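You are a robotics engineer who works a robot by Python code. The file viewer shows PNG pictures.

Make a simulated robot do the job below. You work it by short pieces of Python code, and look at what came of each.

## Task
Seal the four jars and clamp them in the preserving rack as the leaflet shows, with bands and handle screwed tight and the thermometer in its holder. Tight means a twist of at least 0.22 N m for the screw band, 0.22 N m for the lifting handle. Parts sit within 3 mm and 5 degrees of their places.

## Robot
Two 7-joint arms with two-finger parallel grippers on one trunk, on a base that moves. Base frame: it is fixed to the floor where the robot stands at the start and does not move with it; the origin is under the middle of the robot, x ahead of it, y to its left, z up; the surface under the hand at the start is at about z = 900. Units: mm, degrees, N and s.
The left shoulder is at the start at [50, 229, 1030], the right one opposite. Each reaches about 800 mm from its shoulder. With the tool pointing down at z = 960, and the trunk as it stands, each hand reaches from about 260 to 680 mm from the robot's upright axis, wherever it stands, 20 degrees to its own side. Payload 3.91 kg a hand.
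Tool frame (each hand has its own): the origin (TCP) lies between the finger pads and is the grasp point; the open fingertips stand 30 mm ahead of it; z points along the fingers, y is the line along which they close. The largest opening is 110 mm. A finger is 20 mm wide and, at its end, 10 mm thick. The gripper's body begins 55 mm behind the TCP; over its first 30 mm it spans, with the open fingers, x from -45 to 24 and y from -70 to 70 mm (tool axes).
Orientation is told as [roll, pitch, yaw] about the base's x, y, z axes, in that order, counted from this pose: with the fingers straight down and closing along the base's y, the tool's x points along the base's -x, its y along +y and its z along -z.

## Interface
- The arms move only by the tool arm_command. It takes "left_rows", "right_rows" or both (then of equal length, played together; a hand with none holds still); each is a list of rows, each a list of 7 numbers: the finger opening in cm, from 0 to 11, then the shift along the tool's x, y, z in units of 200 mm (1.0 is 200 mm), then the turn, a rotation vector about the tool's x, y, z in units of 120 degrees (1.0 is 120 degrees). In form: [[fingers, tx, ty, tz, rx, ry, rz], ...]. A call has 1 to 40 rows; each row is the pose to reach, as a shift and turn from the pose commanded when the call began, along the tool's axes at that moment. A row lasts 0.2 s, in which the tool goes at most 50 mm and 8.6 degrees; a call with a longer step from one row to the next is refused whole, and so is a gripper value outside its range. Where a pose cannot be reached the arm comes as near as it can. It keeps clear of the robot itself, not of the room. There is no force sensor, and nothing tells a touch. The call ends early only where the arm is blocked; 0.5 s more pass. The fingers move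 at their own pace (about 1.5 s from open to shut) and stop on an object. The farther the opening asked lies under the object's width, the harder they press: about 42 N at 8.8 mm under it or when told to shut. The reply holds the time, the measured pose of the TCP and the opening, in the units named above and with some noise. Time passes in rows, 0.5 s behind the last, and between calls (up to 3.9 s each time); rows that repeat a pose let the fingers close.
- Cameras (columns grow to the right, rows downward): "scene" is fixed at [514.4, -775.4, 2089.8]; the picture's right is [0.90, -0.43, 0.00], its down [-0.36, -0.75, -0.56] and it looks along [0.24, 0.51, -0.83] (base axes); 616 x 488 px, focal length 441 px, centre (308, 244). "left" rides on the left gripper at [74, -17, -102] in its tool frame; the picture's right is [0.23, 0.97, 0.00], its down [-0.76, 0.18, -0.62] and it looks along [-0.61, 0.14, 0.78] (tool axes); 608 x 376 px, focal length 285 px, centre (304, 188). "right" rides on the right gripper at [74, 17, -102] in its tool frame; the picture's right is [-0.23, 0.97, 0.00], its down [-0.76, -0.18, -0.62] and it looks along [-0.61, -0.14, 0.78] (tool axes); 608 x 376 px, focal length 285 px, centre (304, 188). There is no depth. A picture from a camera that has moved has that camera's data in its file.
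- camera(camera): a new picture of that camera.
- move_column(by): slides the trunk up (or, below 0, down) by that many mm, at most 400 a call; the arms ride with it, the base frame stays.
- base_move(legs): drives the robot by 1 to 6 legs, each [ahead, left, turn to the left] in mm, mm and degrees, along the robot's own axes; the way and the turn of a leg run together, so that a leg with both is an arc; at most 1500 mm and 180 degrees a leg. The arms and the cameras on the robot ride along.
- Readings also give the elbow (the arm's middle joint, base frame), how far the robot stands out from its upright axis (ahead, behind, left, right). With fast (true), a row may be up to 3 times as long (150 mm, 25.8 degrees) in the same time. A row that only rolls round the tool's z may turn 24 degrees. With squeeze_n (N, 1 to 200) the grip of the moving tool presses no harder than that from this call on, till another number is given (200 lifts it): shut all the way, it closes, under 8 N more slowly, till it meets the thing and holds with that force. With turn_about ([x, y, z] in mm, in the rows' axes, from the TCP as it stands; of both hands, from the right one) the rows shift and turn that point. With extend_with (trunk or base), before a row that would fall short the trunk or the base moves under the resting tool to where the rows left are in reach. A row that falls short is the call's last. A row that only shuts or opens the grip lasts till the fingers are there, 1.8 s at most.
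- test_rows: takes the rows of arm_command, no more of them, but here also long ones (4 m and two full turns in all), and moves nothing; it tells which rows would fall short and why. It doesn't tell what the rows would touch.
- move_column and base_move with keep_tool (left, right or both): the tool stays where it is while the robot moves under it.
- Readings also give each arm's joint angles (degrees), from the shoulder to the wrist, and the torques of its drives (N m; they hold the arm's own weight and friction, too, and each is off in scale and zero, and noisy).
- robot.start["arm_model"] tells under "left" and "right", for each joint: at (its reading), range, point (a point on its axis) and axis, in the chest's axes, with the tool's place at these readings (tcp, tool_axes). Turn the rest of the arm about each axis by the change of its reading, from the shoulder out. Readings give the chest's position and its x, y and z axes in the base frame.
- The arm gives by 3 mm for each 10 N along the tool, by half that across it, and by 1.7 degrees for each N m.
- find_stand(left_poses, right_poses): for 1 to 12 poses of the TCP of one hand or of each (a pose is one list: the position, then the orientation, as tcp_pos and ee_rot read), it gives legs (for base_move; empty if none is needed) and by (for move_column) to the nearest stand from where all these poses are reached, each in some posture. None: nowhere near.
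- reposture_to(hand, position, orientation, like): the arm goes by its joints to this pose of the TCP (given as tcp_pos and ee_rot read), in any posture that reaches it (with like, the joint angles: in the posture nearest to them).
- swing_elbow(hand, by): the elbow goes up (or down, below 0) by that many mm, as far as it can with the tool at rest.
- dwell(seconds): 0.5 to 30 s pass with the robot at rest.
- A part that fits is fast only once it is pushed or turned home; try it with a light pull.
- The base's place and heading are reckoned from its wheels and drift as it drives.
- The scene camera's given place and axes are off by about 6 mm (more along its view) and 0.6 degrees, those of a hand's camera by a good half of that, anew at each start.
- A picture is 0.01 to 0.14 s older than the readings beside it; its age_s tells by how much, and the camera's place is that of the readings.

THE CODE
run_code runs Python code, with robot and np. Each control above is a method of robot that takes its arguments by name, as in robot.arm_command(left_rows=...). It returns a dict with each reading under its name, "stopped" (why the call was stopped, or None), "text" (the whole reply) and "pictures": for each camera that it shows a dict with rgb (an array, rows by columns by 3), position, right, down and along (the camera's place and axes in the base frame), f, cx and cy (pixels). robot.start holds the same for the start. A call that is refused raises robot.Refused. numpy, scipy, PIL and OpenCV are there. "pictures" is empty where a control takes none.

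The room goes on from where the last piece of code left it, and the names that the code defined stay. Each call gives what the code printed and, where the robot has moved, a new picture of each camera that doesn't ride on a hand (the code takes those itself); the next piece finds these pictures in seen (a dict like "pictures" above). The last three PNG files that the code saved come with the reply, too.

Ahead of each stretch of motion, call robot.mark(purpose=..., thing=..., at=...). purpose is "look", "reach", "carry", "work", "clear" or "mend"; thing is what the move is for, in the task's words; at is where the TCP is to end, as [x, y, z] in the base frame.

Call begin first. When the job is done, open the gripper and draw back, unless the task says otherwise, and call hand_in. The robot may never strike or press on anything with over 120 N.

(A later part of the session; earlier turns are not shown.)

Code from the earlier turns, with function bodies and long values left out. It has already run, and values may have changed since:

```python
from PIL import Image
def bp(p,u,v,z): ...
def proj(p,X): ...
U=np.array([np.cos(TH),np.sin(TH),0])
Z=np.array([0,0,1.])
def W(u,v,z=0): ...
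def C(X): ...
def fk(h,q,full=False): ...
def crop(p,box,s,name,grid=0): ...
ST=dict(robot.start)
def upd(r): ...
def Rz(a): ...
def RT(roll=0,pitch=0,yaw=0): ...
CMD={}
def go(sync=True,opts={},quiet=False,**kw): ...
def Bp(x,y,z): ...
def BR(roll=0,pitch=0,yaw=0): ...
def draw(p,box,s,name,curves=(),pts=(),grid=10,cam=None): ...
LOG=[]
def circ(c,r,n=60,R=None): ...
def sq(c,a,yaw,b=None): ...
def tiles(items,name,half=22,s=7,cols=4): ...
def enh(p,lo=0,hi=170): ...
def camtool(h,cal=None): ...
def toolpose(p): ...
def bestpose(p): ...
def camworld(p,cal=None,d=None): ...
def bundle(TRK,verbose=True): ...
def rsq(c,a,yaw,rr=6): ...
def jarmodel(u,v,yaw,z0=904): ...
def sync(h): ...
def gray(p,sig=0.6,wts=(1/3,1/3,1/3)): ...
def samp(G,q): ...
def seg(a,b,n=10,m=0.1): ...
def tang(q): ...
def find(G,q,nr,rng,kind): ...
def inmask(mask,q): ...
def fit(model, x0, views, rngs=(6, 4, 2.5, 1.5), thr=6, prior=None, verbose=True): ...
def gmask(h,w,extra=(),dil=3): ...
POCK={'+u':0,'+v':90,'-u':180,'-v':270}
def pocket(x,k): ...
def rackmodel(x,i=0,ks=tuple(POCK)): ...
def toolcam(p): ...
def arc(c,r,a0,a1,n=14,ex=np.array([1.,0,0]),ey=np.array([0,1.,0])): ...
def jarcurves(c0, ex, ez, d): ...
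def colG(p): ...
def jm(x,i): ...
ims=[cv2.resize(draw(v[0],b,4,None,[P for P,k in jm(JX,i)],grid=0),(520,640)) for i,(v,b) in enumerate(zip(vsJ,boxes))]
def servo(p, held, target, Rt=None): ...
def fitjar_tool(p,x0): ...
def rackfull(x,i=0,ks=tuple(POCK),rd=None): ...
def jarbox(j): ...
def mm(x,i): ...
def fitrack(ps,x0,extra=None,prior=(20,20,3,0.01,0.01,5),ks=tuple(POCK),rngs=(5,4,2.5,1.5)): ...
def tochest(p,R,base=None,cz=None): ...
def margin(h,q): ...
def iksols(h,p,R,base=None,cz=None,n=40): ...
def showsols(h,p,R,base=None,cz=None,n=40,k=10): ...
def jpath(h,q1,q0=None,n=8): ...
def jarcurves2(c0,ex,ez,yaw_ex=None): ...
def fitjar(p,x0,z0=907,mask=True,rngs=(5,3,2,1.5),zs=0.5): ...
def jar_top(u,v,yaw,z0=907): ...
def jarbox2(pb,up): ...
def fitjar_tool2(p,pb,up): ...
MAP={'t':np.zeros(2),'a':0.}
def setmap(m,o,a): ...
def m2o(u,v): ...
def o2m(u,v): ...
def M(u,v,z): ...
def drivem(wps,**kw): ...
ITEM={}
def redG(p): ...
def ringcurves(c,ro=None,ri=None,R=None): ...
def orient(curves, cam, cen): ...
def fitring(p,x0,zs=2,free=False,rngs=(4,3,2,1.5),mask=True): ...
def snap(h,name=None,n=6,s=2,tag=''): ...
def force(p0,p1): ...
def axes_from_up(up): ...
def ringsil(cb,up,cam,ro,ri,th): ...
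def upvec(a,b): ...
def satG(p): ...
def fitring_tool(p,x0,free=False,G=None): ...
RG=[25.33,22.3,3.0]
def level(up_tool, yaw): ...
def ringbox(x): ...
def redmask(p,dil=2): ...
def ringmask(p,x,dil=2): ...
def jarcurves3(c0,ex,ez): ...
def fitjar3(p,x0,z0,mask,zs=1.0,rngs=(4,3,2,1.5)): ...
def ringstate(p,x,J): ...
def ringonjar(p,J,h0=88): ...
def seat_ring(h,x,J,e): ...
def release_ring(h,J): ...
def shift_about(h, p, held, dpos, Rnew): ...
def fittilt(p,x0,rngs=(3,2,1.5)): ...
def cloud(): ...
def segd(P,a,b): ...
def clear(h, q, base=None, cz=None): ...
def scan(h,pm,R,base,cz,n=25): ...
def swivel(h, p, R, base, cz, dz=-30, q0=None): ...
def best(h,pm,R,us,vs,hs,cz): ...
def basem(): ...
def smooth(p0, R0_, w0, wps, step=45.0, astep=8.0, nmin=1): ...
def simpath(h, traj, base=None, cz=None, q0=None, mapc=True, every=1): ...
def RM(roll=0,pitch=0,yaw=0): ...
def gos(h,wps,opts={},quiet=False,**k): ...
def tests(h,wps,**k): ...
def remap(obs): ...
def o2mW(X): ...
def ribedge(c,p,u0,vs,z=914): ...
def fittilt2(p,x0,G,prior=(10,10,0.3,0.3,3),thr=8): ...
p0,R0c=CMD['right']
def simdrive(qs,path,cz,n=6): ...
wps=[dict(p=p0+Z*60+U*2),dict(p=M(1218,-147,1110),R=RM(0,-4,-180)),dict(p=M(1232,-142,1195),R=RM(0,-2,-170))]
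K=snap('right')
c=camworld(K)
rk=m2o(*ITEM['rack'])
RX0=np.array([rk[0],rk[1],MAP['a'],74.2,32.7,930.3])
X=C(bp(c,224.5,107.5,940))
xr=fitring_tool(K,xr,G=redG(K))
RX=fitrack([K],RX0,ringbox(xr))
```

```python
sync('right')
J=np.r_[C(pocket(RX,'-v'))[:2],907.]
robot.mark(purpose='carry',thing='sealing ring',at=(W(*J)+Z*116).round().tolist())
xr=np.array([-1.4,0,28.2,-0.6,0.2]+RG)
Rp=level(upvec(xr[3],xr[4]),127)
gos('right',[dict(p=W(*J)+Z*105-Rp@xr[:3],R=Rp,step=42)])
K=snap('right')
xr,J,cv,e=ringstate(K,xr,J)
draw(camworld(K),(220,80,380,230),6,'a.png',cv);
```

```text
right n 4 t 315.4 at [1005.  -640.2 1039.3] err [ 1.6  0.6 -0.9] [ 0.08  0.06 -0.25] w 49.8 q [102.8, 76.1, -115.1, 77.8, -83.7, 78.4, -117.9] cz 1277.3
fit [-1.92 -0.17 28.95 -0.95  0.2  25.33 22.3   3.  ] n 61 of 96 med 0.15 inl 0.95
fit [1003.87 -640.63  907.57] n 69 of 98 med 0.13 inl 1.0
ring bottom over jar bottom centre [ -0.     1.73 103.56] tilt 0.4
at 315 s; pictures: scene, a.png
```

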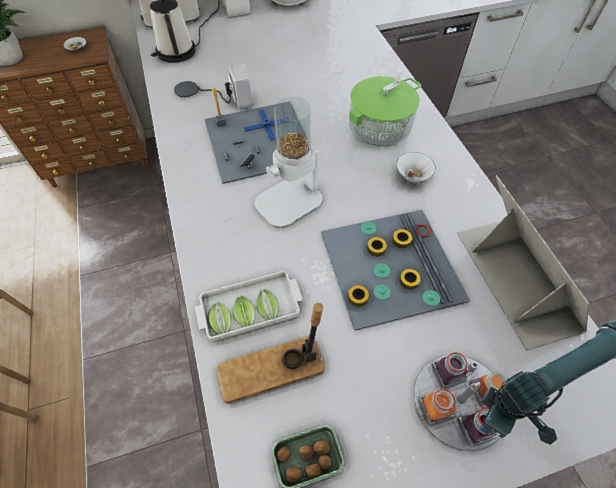

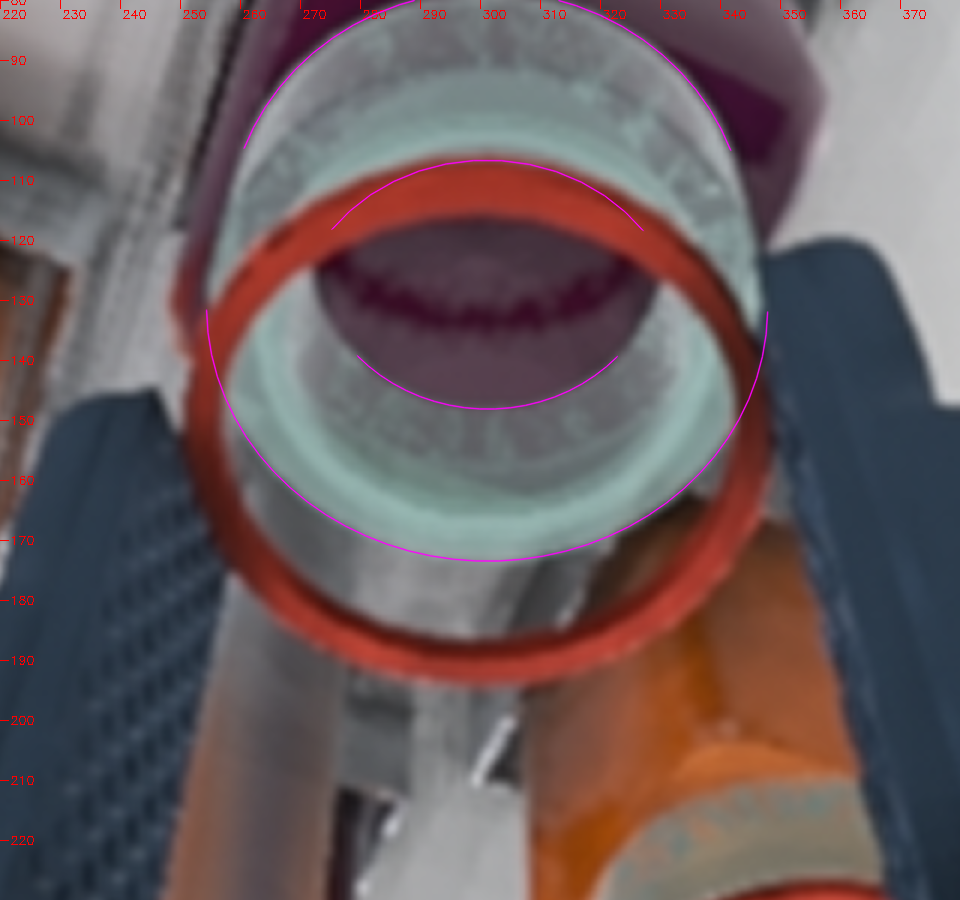

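```python
p0,R0c=CMD['right']
go(sync=False,right=[dict(p=p0-e+Z*93.2,n=2)])
K=snap('right'); xr,J,cv,e=ringstate(K,xr,J)
draw(camworld(K),(220,80,380,230),6,'a.png',cv);
```

```text
right n 2 t 316.1 at [1004.9 -641.3 1028.9] err [ 1.4  1.3 -1. ] [ 0.08  0.06 -0.25] w 49.8 q [101.3, 75.7, -115.3, 77.6, -83.5, 76.7, -117.7] cz 1277.2
fit [-2.09 -0.21 29.3  -1.14  0.18 25.33 22.3   3.  ] n 77 of 96 med 0.17 inl 0.92
fit [1004.23 -641.06  905.53] n 51 of 98 med 0.15 inl 1.0
ring bottom over jar bottom centre [-0.34  0.72 94.55] tilt 0.6
at 316 s; pictures: scene, a.png
```

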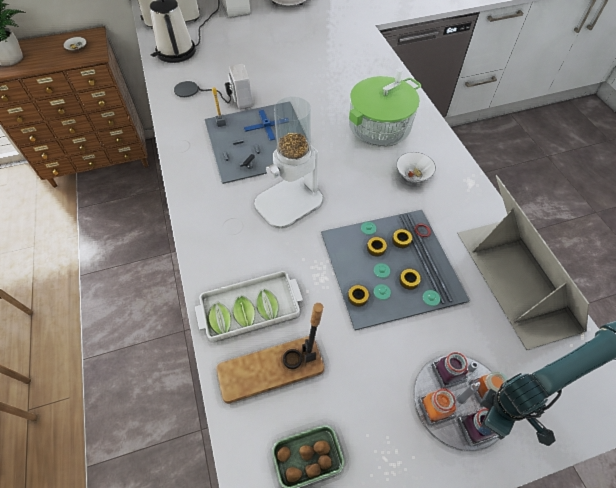

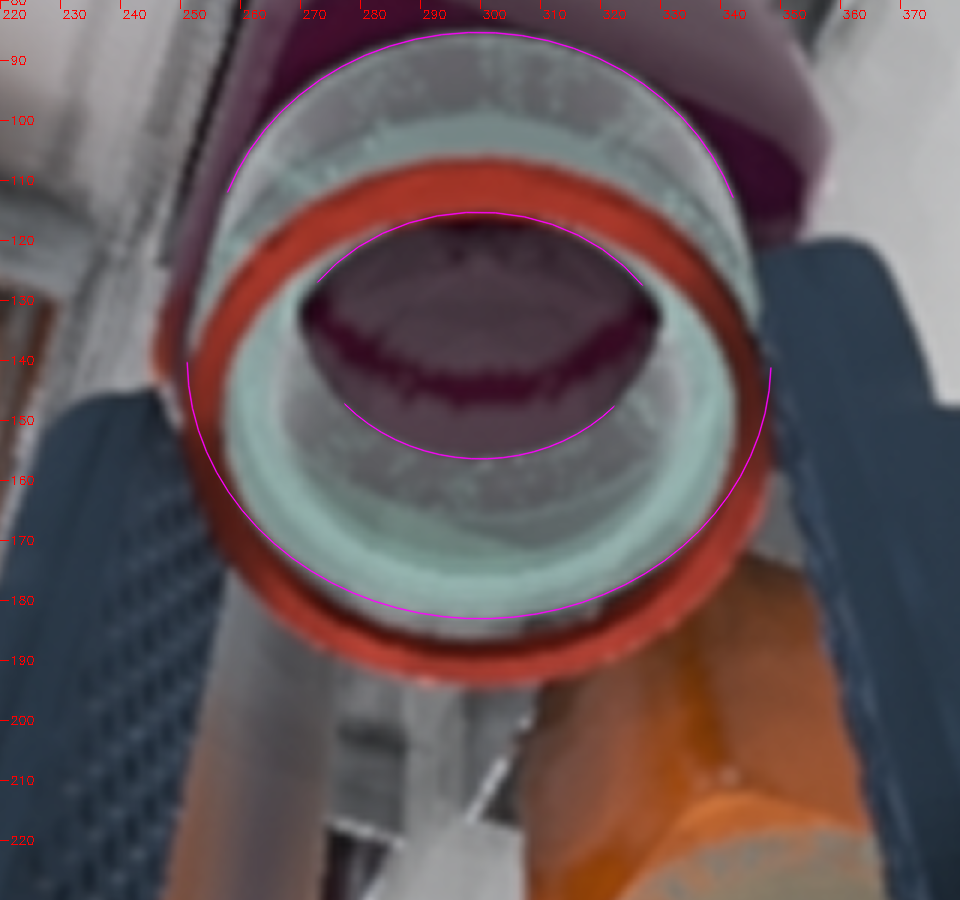

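```python
p0,R0c=CMD['right']
go(sync=False,right=[dict(p=p0+W(0.55,-1.05,-1.2),n=1),dict(p=p0+W(0.55,-1.05,-6.0),n=2)])
K2=snap('right'); xr,J,cv,e=ringstate(K2,xr,J); print(force(K,K2))
draw(camworld(K2),(220,80,380,230),6,'a.png');
```

```text
right n 3 t 317.0 at [1006.3 -643.4 1026.3] err [2.3 0.2 2.4] [ 0.16  0.12 -0.25] w 49.8 q [104.1, 75.2, -119.7, 77.8, -82.5, 75.2, -117.6] cz 1277.2
fit [-2.   -0.15 28.79 -1.98  0.05 25.33 22.3   3.  ] n 84 of 96 med 0.17 inl 0.98
fit [1003.88 -641.36  907.79] n 60 of 98 med 0.12 inl 1.0
ring bottom over jar bottom centre [ 0.36 -0.78 90.1 ] tilt 1.6
[0.9 0.9 4.7]
at 317 s; pictures: scene, a.png
```

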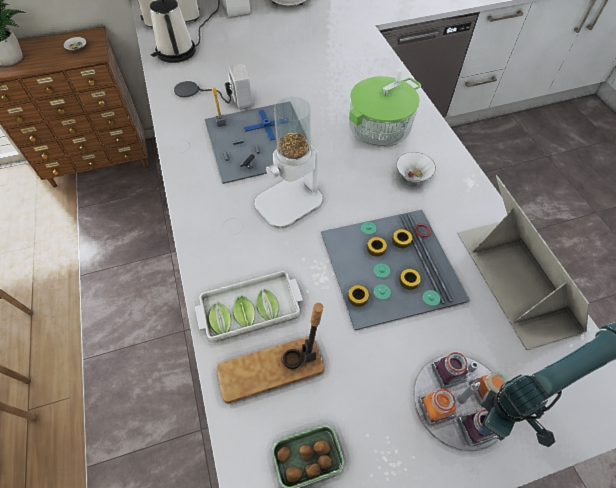

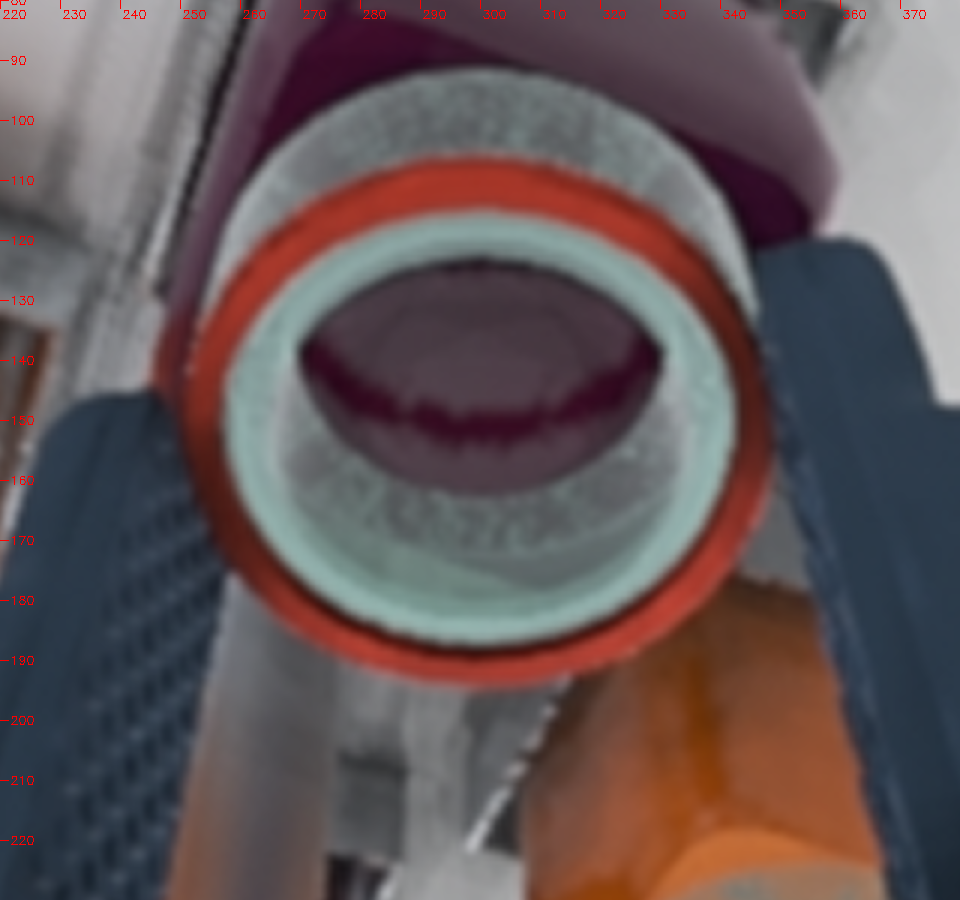

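```python
Ls=[L for L in LOG if L['h']=='right' and 265<L['t']<268.5]
print([(L['t'],L['w']) for L in Ls])
ims=[crop(L,(235,85,365,205),5) for L in Ls[-3:]]+[crop(K2,(235,85,365,205),5)]
Image.fromarray(np.vstack([np.hstack(ims[:2]),np.hstack(ims[2:])])).save('a.png')
```

```text
[(265.5, 50.2), (266.2, 50.2), (266.8, 50.2)]
Traceback (most recent call last):
  File "code123", line 3, in <module>
    ims=[crop(L,(235,85,365,205),5) for L in Ls[-3:]]+[crop(K2,(235,85,365,205),5)]
         ~~~~^^^^^^^^^^^^^^^^^^^^^^
TypeError: crop() missing 1 required positional argument: 'name'
at 317 s; pictures: none, as the robot has not moved
```

```python
ims=[crop(L,(235,85,365,205),5,None) for L in Ls[-3:]]+[crop(K2,(235,85,365,205),5,None)]
Image.fromarray(np.vstack([np.hstack(ims[:2]),np.hstack(ims[2:])])).save('a.png')
```

```text
at 317 s; pictures: a.png
```

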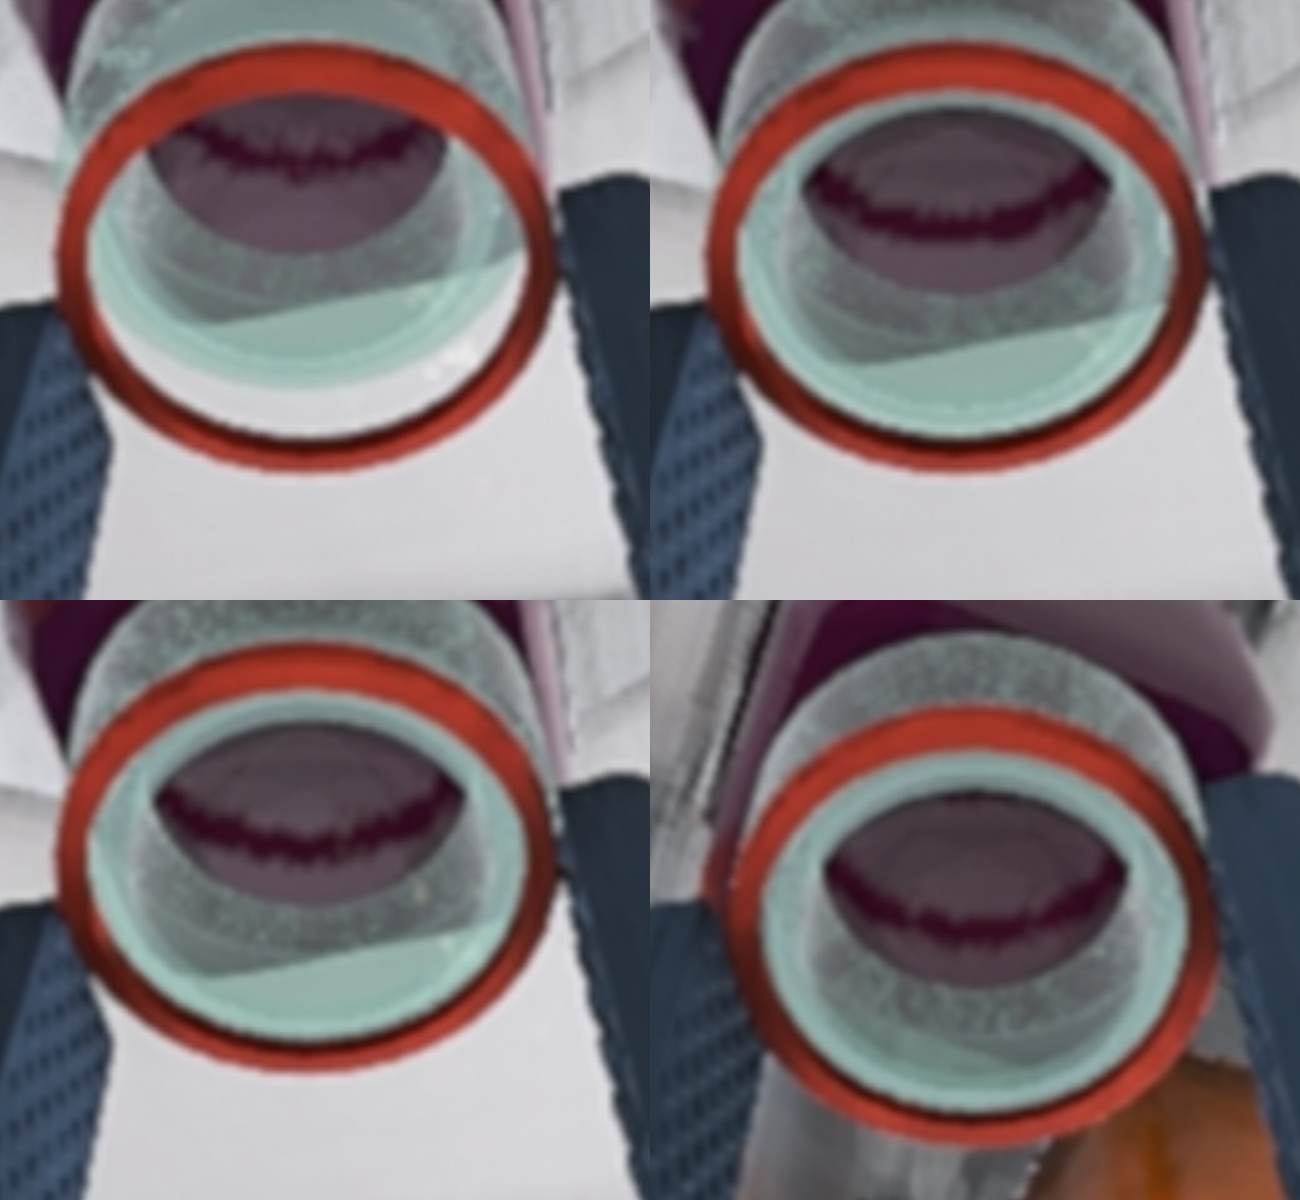

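```python
robot.mark(purpose='clear',thing='sealing ring',at=(W(*J)+Z*145).round().tolist())
p0,R0c=CMD['right']
go(sync=False,right=[dict(p=p0+Z*2.0,w=64,n=3),dict(p=p0+Z*28,n=1)])
K=snap('right'); cv=ringonjar(K,J); q=proj(camworld(K),W(J[0],J[1],J[2]+85)).astype(int)
draw(camworld(K),(q[0]-65,q[1]-65,q[0]+65,q[1]+60),7,'a.png',cv); crop(K,(q[0]-65,q[1]-65,q[0]+65,q[1]+60),7,'b.png');
```

```text
right n 4 t 318.5 at [1006.3 -643.9 1050.5] err [ 2.3 -0.3 -1.4] [ 0.16  0.12 -0.25] w 64.0 q [106.9, 76.3, -117.8, 78.9, -83.4, 79.6, -117.2] cz 1277.1
fit [1004.65 -641.12  994.2    -0.01   -0.  ] n 69 of 72 med 0.14 inl 1.0
fit [1004.26 -640.55  905.87] n 60 of 98 med 0.11 inl 1.0
ring rel jar [ 0.39 -0.57 88.33] tilt [-0.5 -0.3]
at 319 s; pictures: scene, a.png, b.png
```

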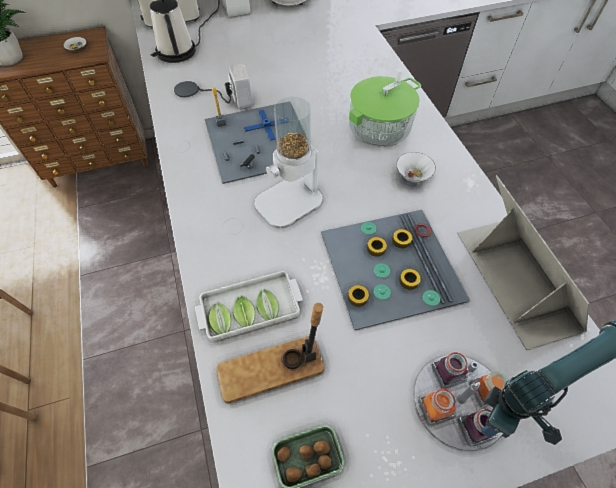

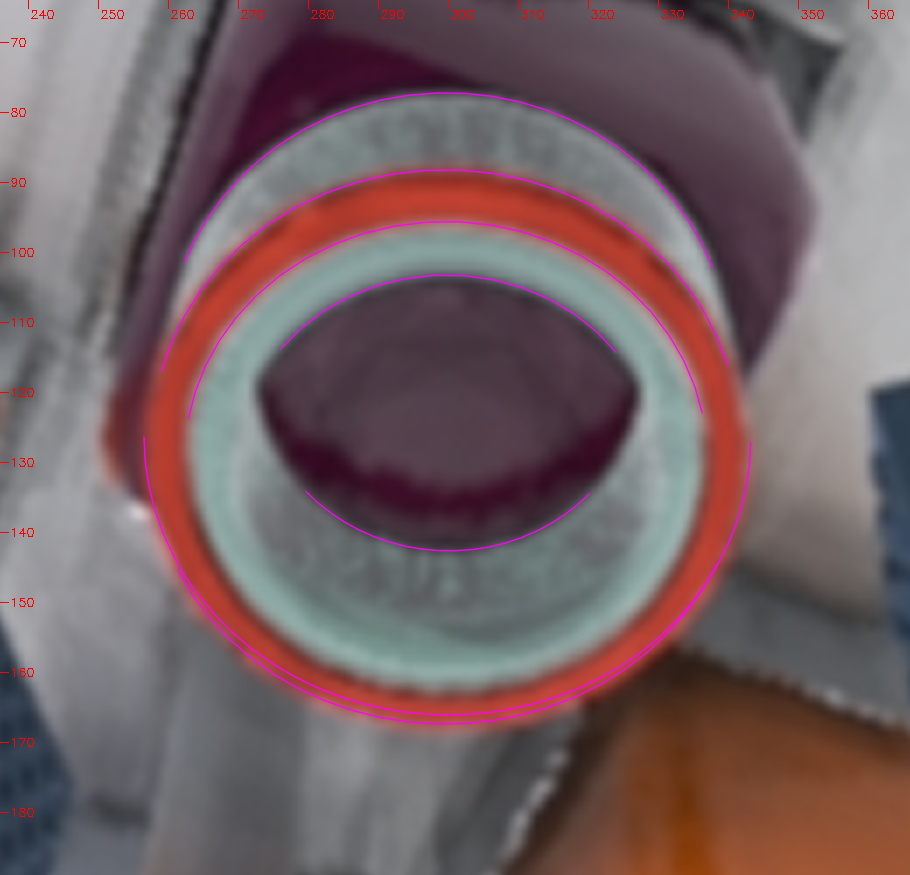

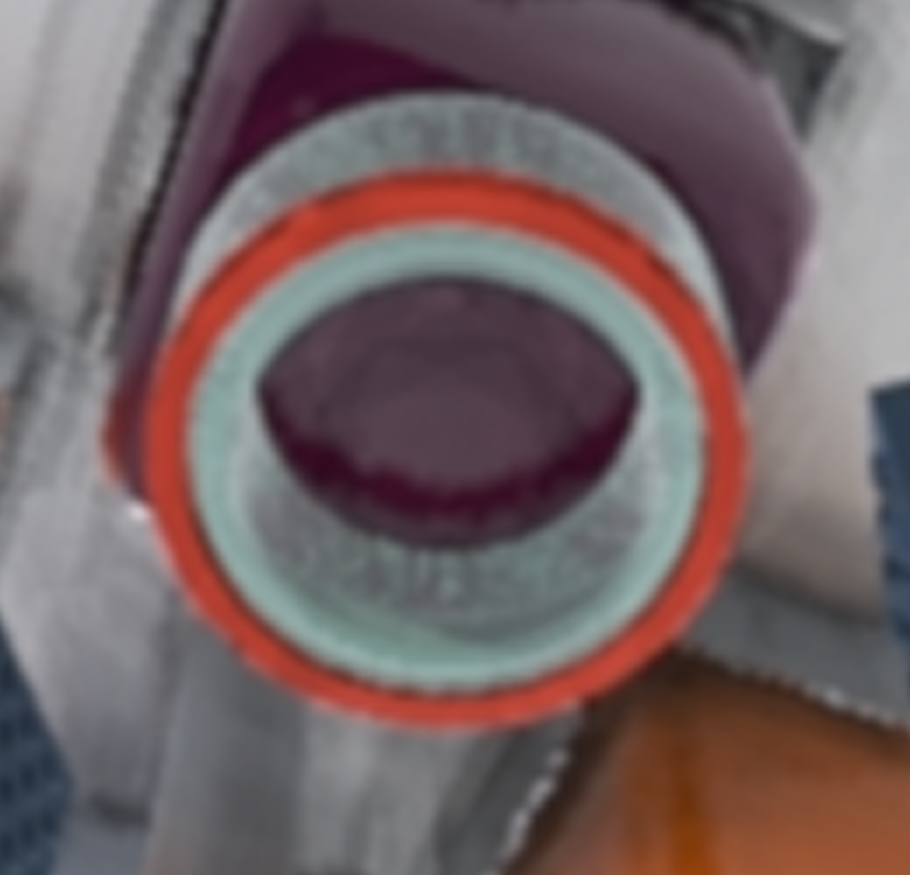

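```python
R=RT(0,-9,178); p=W(1240,7,941)
for base in [(1895,250,253),(1895,220,253),(1895,200,250),(1895,280,255),(1900,260,250)]:
    q,e=swivel('right',p,R,base,1277,dz=-20); print(base,q.round(),round(e,1),clear('right',q,base,1277),(Rz(-base[2])[:2,:2]@(np.array([1240,7])-base[:2])).round())
print(fk('right',ST['right_joint angles'])[0])
```

```text
(1895, 250, 253) [  82.   75. -107.   79.  -97.   63.  -97.] 0.0 [145.  68.  69. 122.  76.] [ 424. -555.]
(1895, 220, 253) [  76.   81. -102.   84. -100.   63.  -97.] 0.0 [145.  68.  69. 122.  76.] [ 395. -564.]
(1895, 200, 250) [  79.   79. -104.   85. -100.   63.  -98.] 0.0 [146.  68.  69. 122.  76.] [ 405. -549.]
(1895, 280, 255) [  83.   73. -109.   76.  -95.   63.  -97.] 0.0 [145.  68.  69. 122.  76.] [ 433. -562.]
(1900, 260, 250) [  84.   68. -111.   74.  -94.   63.  -99.] 0.0 [147.  68.  69. 122.  76.] [ 463. -534.]
[ 435.41595913 -538.77117619 -224.36586486]
at 319 s; pictures: none, as the robot has not moved
```

```python
robot.mark(purpose='reach',thing='sealing ring',at=M(1236,7,940).round().tolist())
gos('right',[dict(p=Bp(432,-550,1110),R=BR(0,-3,-65)),dict(p=Bp(430,-558,1180),R=BR(0,-7,-73),w=66)])
path=[basem(),(1850,-990,222),(1925,-720,250),(1900,255,252)]
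simdrive({'right':ST['right_joint angles']},path[2:],ST['chest position'][2],6)
```

```text
right n 3 t 319.8 at [1007.6 -620.4 1181.4] err [-0.1 -0.9  1.4] [-0.13  0.27 -0.16] w 65.9 q [119.1, 77.5, -108.6, 79.9, -92.7, 98.7, -106.1] cz 1277.1
[1921. -558.  250.] [('right', [1248.0, -774.0, 1182.0], [86.0, 96.0, 306.0, 276.0, 337.0])]
[1917. -395.  251.] [('right', [1245.0, -615.0, 1182.0], [78.0, 89.0, 180.0, 158.0, 195.0])]
[1912. -232.  251.] [('right', [1242.0, -457.0, 1182.0], [77.0, 89.0, 119.0, 125.0, 102.0])]
[1908.  -70.  251.] [('right', [1239.0, -298.0, 1182.0], [77.0, 90.0, 121.0, 127.0, 101.0])]
[1904.   92.  252.] [('right', [1236.0, -139.0, 1182.0], [156.0, 132.0, 123.0, 130.0, 102.0])]
[1900.  255.  252.] [('right', [1234.0, 19.0, 1182.0], [167.0, 177.0, 133.0, 134.0, 108.0])]
at 320 s; pictures: scene
```

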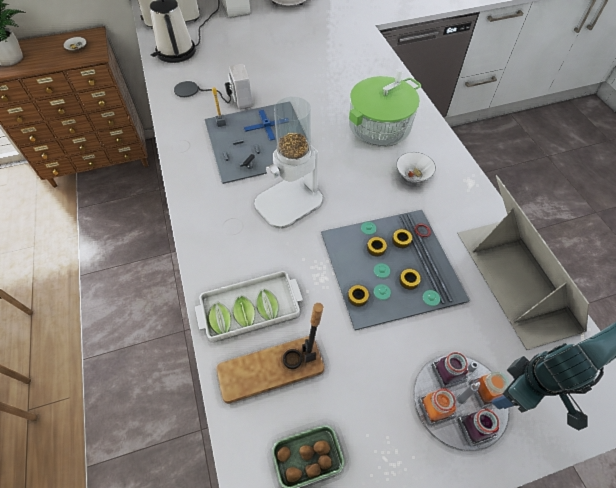

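```python
drivem([(1850,-990,222),(1925,-720,250),(1905,245,252)])
K=snap('right'); c=camworld(K)
draw(c,(0,0,608,376),2,'a.png',pts=[M(*ITEM[k],z) for k,z in [('ring3',912),('lid1',911),('lid2',911),('lid3',911),('lid4',911),('band1',931),('band2',931),('band3',931),('band4',931),('mC',907),('mB',907)]],grid=50);
```

```text
legs [[-270.2, 30.2, 34.41], [-268.4, -89.7, 28.0], [-906.0, -333.1, 2.0]]
t 328.3 base uvh [1803.6  225.7] -106.65 chest z 1276.4 out [489.0, 295.0, 549.0, 602.0]
  left [1922.  -202.5 1227.5] [ -0.2  -6.  -96.7] w 64.2 q [119.8, 59.5, -96.2, 119.9, -72.8, 97.3, -109.3]
  right [1141.1  -22.7 1180.1] [   0.1   -7.1 -179.8] w 65.9 q [119.0, 77.5, -108.7, 79.8, -92.6, 98.6, -106.2]
map [1905.  255.]
at 328 s; pictures: scene, a.png
```

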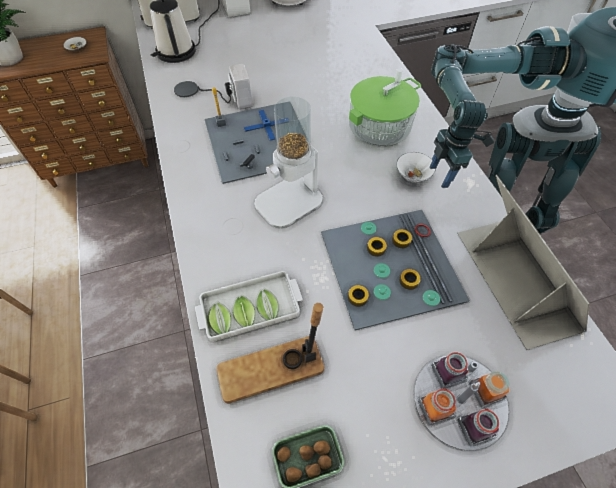

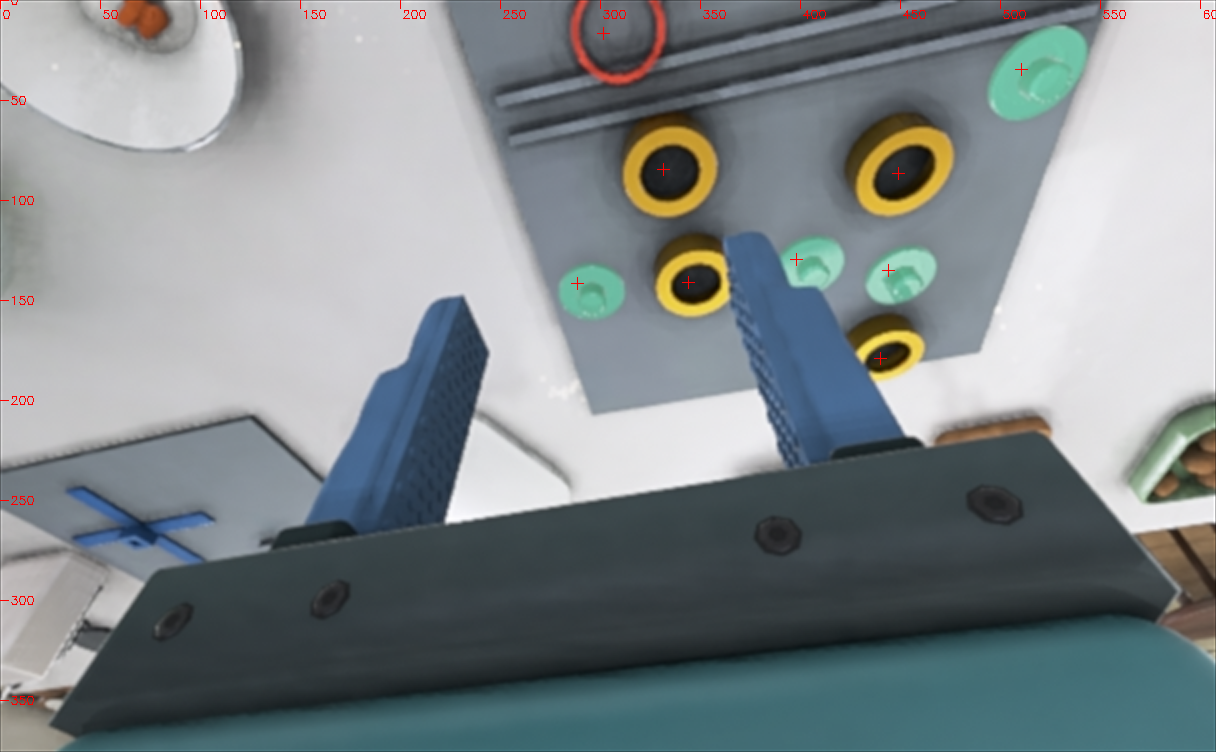

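```python
obs=[]
for k,px,z in [('ring3',(308.5,15.5),913.5),('band1',(334.5,86),931),('band3',(451,86),931),('band2',(347,141.5),931),('band4',(444.5,177),931),('mA',(296,207),907),('mD',(490.5,175.5),907)]:
    X=C(bp(c,*px,z)); obs.append((ITEM[k],X))
remap(obs); print(basem())
for k,px in [('lid1',(295.5,145.5)),('lid2',(404,132)),('lid3',(450.5,137.5)),('lid4',(518.5,36.5))]:
    ITEM[k]=o2m(*C(bp(c,*px,911))[:2]); print(k,ITEM[k].round(1))
r3=obs[0][1]; print(r3)
sync('right')
Rg=RM(0,-9,-182); tip=W(r3[0]+2,r3[1],911); pg=tip-Rg@[0,0,30]
wps=[dict(p=W(r3[0]+4,r3[1],1100),R=Rg),dict(p=pg-Rg@[0,0,32])]
tr=smooth(*CMD['right'],66,wps); q=simpath('right',tr+[(pg,Rg,66)])
```

```text
MAP {'t': array([-97.28649322, -72.272944  ]), 'a': np.float64(1.3931643851654325)} res [[-0.6, 4.3], [1.7, -0.4], [0.2, -2.3], [1.2, -0.6], [-2.3, 1.0], [1.0, -1.2], [-1.2, -0.7]]
(np.float64(1907.6097098631744), np.float64(251.65186975395414), np.float64(251.95683561483457))
lid1 [1063.1   65.2]
lid2 [1042.3 -100.8]
lid3 [1011.6 -171.9]
lid4 [1145.9 -235.4]
[1135.09582694  -39.24851733  913.5       ]
0 [1140.  -34. 1139.] [ 114.   77. -111.   80.  -93.   92. -104.] 0.0 [169. 144.  98. 108.  64.]
1 [1139.  -39. 1098.] [ 110.   77. -113.   81.  -94.   85. -102.] 0.0 [168. 110.  79.  97.  31.]
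2 [1140.  -40. 1056.] [ 105.   76. -115.   81.  -94.   78. -101.] 0.0 [166.  83.  70.  98.  22.]
3 [1142.  -40. 1014.] [ 101.   75. -118.   80.  -93.   72. -100.] 0.0 [164.  63.  62. 110.  39.]
4 [1147.  -39.  972.] [  95.   73. -120.   78.  -93.   65.  -99.] 0.0 [163.  54.  54. 123.  55.]
5 [1142.  -39.  941.] [  91.   70. -121.   74.  -91.   60. -100.] 0.0 [164.  63.  66. 118.  74.]
at 328 s; pictures: none, as the robot has not moved
```

```python
wps=[dict(p=W(r3[0]-14,r3[1]+6,1095),R=RM(0,-6,-182)),dict(p=W(r3[0]-8,r3[1]+4,1030),R=RM(0,-8,-182)),dict(p=pg-Rg@[0,0,32],R=Rg)]
tr=smooth(*CMD['right'],66,wps); q=simpath('right',tr)
gos('right',wps)
K=snap('right'); c=camworld(K)
x3,cv=fittilt(K,[r3[0],r3[1],9.5,0,0],rngs=(5,3,2,1.5))
draw(c,(180,20,440,220),4,'a.png',cv)
print(ribedge(c,K,r3[0]-19,[r3[1]+d for d in(-70,-60,-36,-8,0,8,34,45)]))
```

```text
0 [1127.  -29. 1139.] [ 114.   77. -111.   76.  -92.   92. -108.] 0.0 [170. 155. 112. 122.  75.]
1 [1121.  -33. 1097.] [ 109.   76. -113.   74.  -90.   85. -108.] 0.0 [171. 131. 102. 119.  54.]
2 [1124.  -35. 1055.] [ 105.   76. -115.   76.  -91.   78. -106.] 0.0 [167. 102.  91. 117.  42.]
3 [1131.  -36. 1013.] [ 100.   75. -117.   77.  -92.   71. -103.] 0.0 [164.  76.  75. 122.  51.]
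4 [1147.  -39.  972.] [  95.   73. -119.   78.  -93.   65.  -99.] 0.0 [163.  54.  54. 123.  55.]
right n 5 t 329.8 at [1146.2  -38.3  969.8] err [-0.6  1.1 -2.4] [ 0.1  -0.1  -0.16] w 65.9 q [92.3, 72.8, -116.2, 77.6, -93.4, 65.2, -98.8] cz 1279.1
fit [1133.73  -38.99   10.95   -0.66    0.24] n 96 of 96 med 0.26 inl 0.95
[(np.float64(-109.2485173313728), np.float64(1114.8), np.float64(1109.2)), (np.float64(-99.2485173313728), np.float64(1115.2), np.float64(1109.5)), (np.float64(-75.2485173313728), np.float64(1111.2), np.float64(1113.7)), (np.float64(-47.248517331372796), np.float64(1110.9), np.float64(1113.5)), (np.float64(-39.248517331372796), np.float64(1108.5), np.float64(1111.3)), (np.float64(-31.248517331372796), np.float64(1110.1), np.float64(1112.9)), (np.float64(-5.2485173313727955), np.float64(1117.2), np.float64(1111.4)), (np.float64(5.7514826686272045), np.float64(1117.4), np.float64(1111.6))]
at 330 s; pictures: scene, a.png
```

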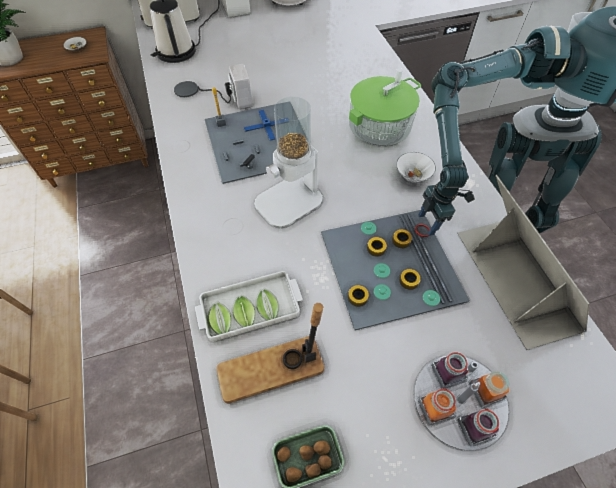

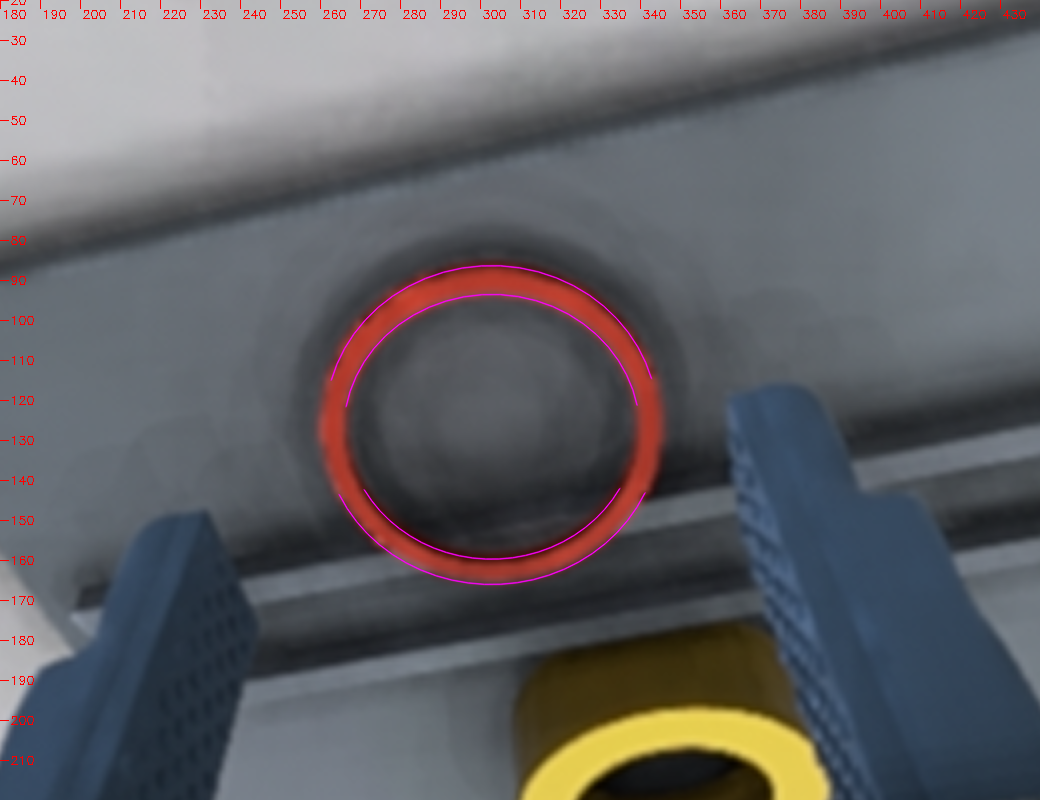

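```python
T,R=bestpose(K)
Rg=RT(0,-9,-181.2); tip=W(x3[0]+1,x3[1],911.0)
wp=shift_about('right',K,[0,0,30],tip-(T+R@[0,0,30]),Rg)
gos('right',[dict(wp,w=62,n=3)])
K2=snap('right'); c=camworld(K2)
T,R=bestpose(K2); print('tip',C(T+R@[0,0,30]).round(1),force(K,K2))
x,cv=fittilt2(K2,[x3[0],x3[1],9.4,-0.3,0],redG(K2),prior=(10,10,0.05,0.05,3))
draw(c,(180,60,440,260),4,'a.png',cv);
```

```text
right n 3 t 330.9 at [1140.6  -38.6  940.8] err [ 0.9  1.7 -1.8] [0.   0.09 0.09] w 62.1 q [87.9, 70.3, -116.6, 73.5, -92.2, 60.4, -99.3] cz 1279.1
tip [1135.2  -39.4  912.3] [1.9 1.4 3. ]
fit [1133.19  -38.24    9.4    -0.3     0.54] n 77 of 96 med 0.18 inl 0.96
   in tool [-1.93 -1.1  30.91]
at 331 s; pictures: scene, a.png
```

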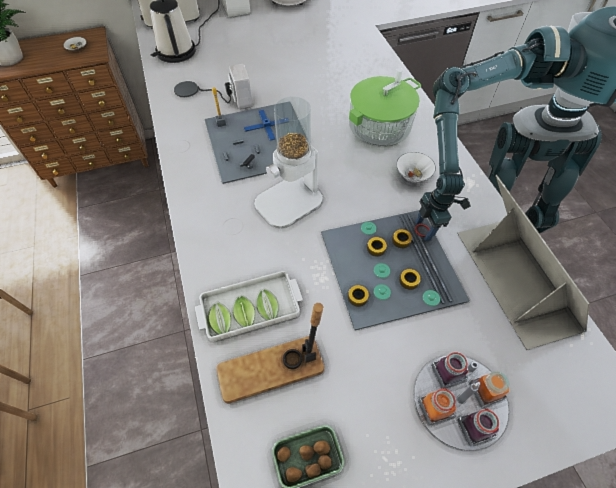

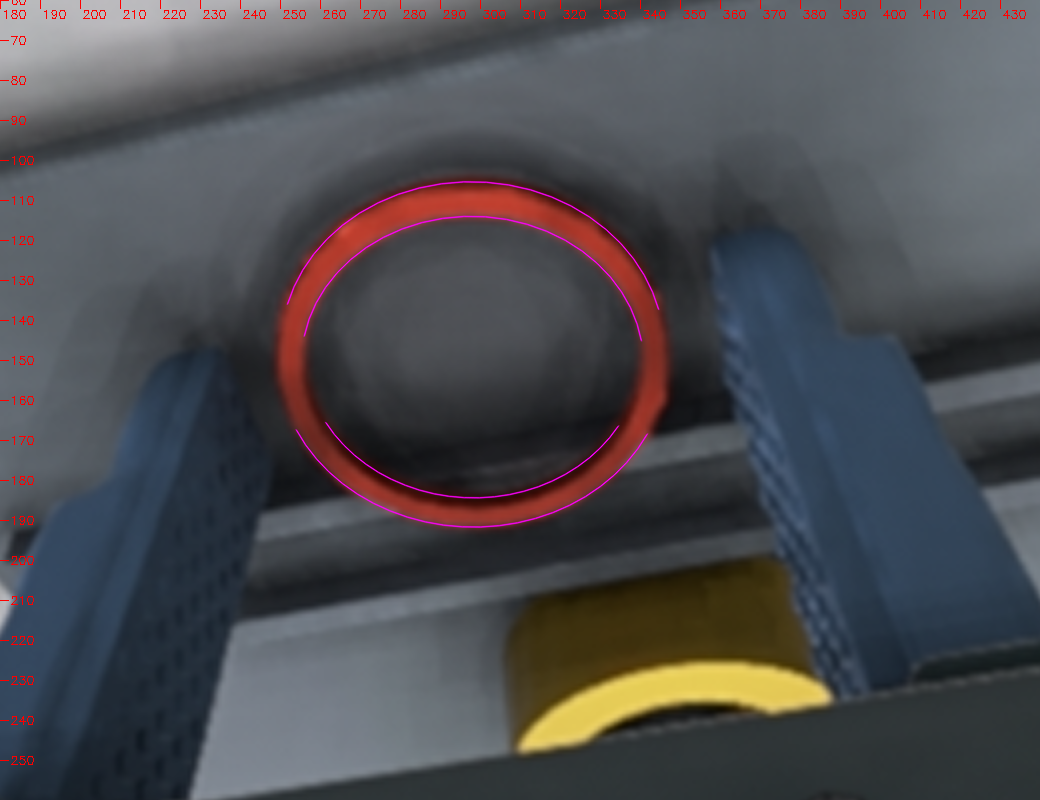

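```python
p0,R0c=CMD['right']
go(sync=False,opts=dict(squeeze_n=15),right=[dict(p=p0+W(-0.8,0.9,-2.1),n=2),dict(w=30,n=5)])
K3=snap('right'); print(force(K2,K3))
x,cv=fittilt2(K3,[x[0],x[1],9.4,-0.3,0],redG(K3),prior=(10,10,0.05,0.05,3))
draw(camworld(K3),(180,60,440,260),4,'a.png',cv);
```

```text
right n 7 t 333.1 at [1139.7  -37.9  940.5] err [ 0.8  1.6 -0. ] [-0.09  0.09  0.3 ] w 50.2 q [87.6, 70.4, -116.6, 73.4, -92.1, 60.2, -99.6] cz 1279.1
[-1.4 -2.1 -2.8]
fit [1133.39  -37.66    9.4    -0.3     1.13] n 74 of 96 med 0.17 inl 0.99
   in tool [-1.13 -0.4  28.77]
at 333 s; pictures: scene, a.png
```

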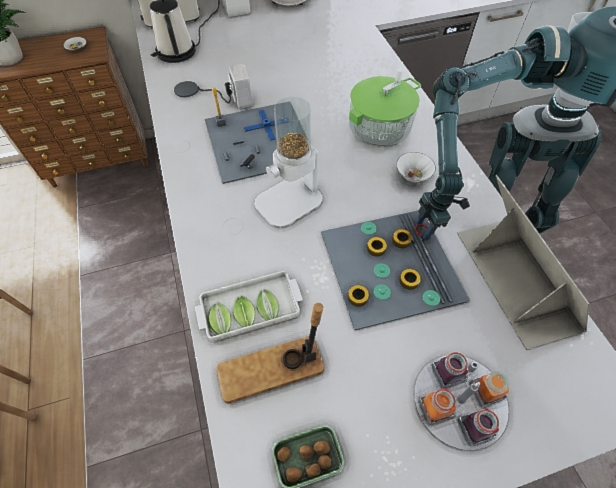

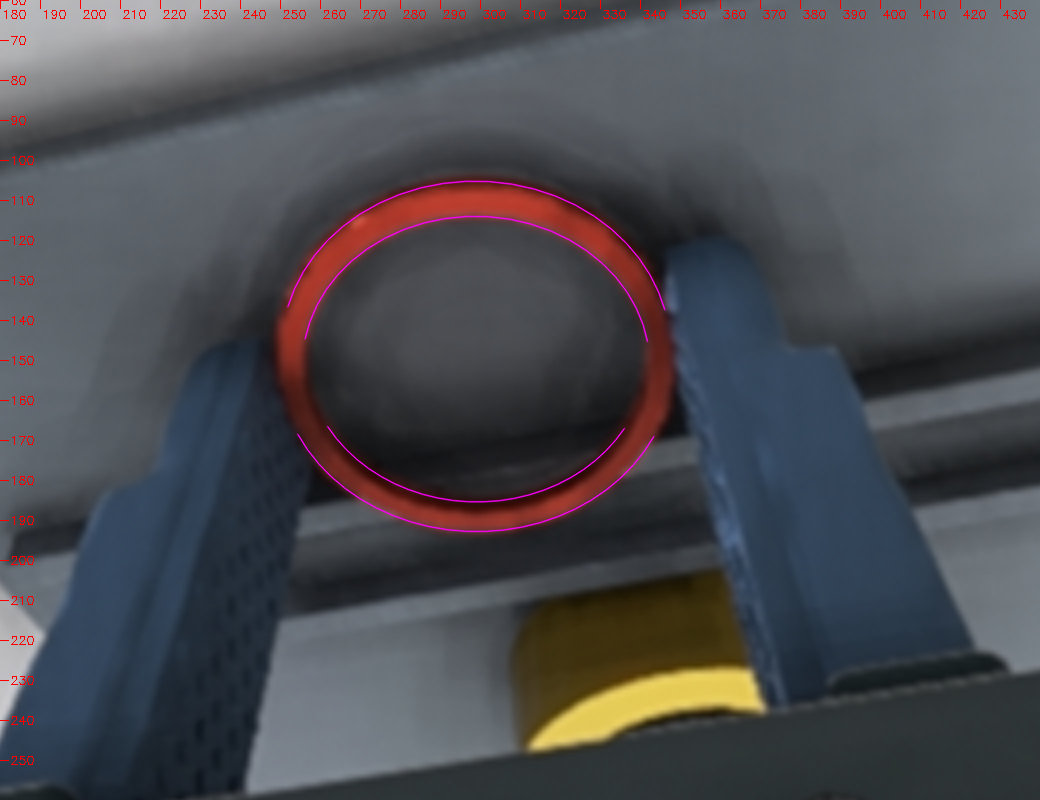

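```python
robot.mark(purpose='carry',thing='sealing ring',at=M(1165,-524,1025).round().tolist())
p0,R0c=CMD['right']
wps=[dict(p=p0+Z*55-U*3),dict(p=W(r3[0]-14,r3[1]+6,1095),R=RM(0,-4,-179)),dict(p=W(r3[0]-6,r3[1]+6,1180),R=RM(0,-1,-171))]
tr=smooth(p0,R0c,30,wps); q=simpath('right',tr)
gos('right',wps)
K=snap('right','a.png'); KM2=K
simdrive({'right':ST['right_joint angles']},[basem(),(1925,-720,250),(1860,-970,222),(1660,-1070,186)],ST['chest position'][2],4)
```

```text
0 [1137.  -39.  981.] [  93.   73. -115.   76.  -93.   66. -100.] 0.0 [163.  63.  63. 131.  60.]
1 [1133.  -38. 1021.] [  98.   74. -113.   76.  -92.   73. -104.] 0.0 [165.  78.  76. 118.  45.]
2 [1125.  -35. 1060.] [ 102.   75. -111.   74.  -90.   80. -109.] 0.0 [169. 108.  94. 117.  43.]
3 [1121.  -33. 1100.] [ 106.   75. -109.   72.  -89.   86. -113.] 0.0 [174. 138. 107. 121.  61.]
4 [1123.  -33. 1140.] [ 110.   75. -107.   70.  -88.   93. -118.] 0.0 [181. 164. 122. 127.  88.]
5 [1129.  -33. 1180.] [ 114.   73. -105.   69.  -87.   99. -122.] 0.0 [191. 189. 141. 138. 121.]
right n 6 t 334.9 at [1130.4  -31.5 1179.1] err [ 1.3  1.8 -0.9] [-0.12  0.08 -0.14] w 50.2 q [114.3, 73.6, -105.3, 69.1, -87.5, 99.3, -122.1] cz 1277.9
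[1912.    9.  251.] [('right', [1230.0, -230.0, 1180.0], [96.0, 105.0, 135.0, 136.0, 115.0])]
[1916. -234.  251.] [('right', [1233.0, -467.0, 1180.0], [81.0, 93.0, 133.0, 140.0, 115.0])]
[1921. -477.  250.] [('right', [1235.0, -704.0, 1180.0], [82.0, 93.0, 256.0, 234.0, 265.0])]
[1925. -720.  250.] [('right', [1238.0, -941.0, 1180.0], [205.0, 216.0, 447.0, 408.0, 487.0])]
[1909. -782.  243.] [('right', [1200.0, -918.0, 1180.0], [203.0, 213.0, 418.0, 379.0, 481.0])]
[1892. -845.  236.] [('right', [1172.0, -893.0, 1180.0], [202.0, 212.0, 392.0, 353.0, 461.0])]
[1876. -908.  229.] [('right', [1155.0, -868.0, 1180.0], [203.0, 213.0, 368.0, 330.0, 439.0])]
[1860. -970.  222.] [('right', [1149.0, -843.0, 1180.0], [207.0, 217.0, 348.0, 311.0, 420.0])]
[1810. -995.  213.] [('right', [1128.0, -758.0, 1180.0], [172.0, 182.0, 281.0, 249.0, 355.0])]
[ 1760. -1020.   204.] [('right', [1123.0, -679.0, 1180.0], [148.0, 158.0, 232.0, 206.0, 306.0])]
[ 1710. -1045.   195.] [('right', [1135.0, -609.0, 1180.0], [136.0, 145.0, 202.0, 187.0, 272.0])]
[ 1660. -1070.   186.] [('right', [1160.0, -549.0, 1180.0], [137.0, 138.0, 194.0, 176.0, 255.0])]
at 335 s; pictures: scene, a.png
```

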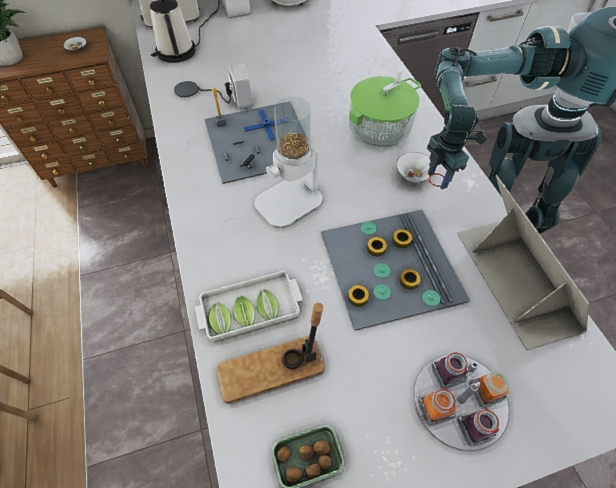

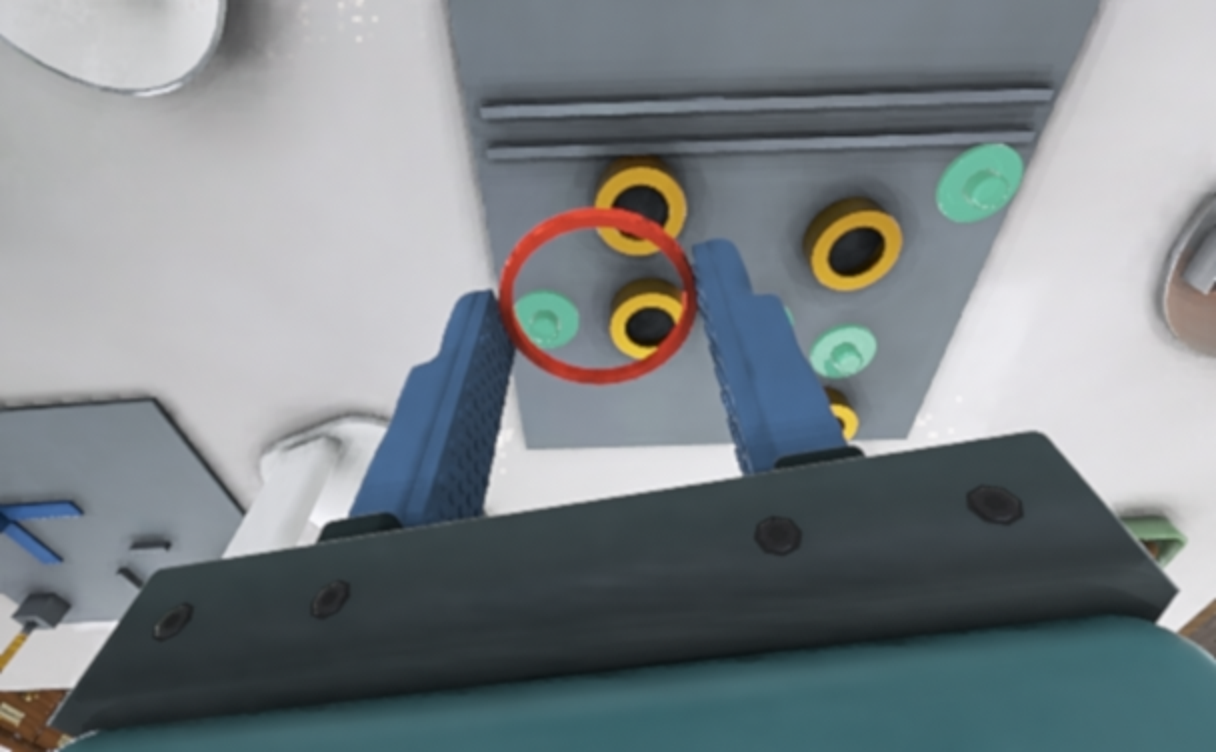

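```python
xr=fitring_tool(K,[-1.2,0,28.8,0,0],G=redG(K))
drivem([(1925,-720,250),(1860,-970,222),(1660,-1070,186)])
K=snap('right'); c=camworld(K)
rk=m2o(*ITEM['rack']); RX0=np.array([rk[0],rk[1],MAP['a'],74.2,32.7,930.3])
draw(c,(0,0,608,376),2,'a.png',[P for P,k in rackfull(RX0)],grid=50);
```

```text
fit [-0.54 -0.21 28.56  0.27 -0.07 25.34 22.29  3.  ] n 89 of 96 med 0.26 inl 0.9
legs [[913.2, 333.3, -1.96], [246.0, 86.8, -28.0], [227.1, 10.2, -36.0]]
t 343.6 base uvh [ 1594.8 -1111.5] -171.75 chest z 1277.3 out [504.0, 295.0, 549.0, 616.0]
  left [ 1253.4 -1403.9  1228.1] [  -0.1   -6.  -161.6] w 64.2 q [119.7, 59.6, -96.3, 120.0, -72.9, 97.1, -109.3]
  right [1072.3 -612.3 1179. ] [  0.   -1.2 125.2] w 50.2 q [114.3, 73.6, -105.3, 69.2, -87.5, 99.2, -122.0]
map [ 1666. -1080.]
at 344 s; pictures: scene, a.png
```

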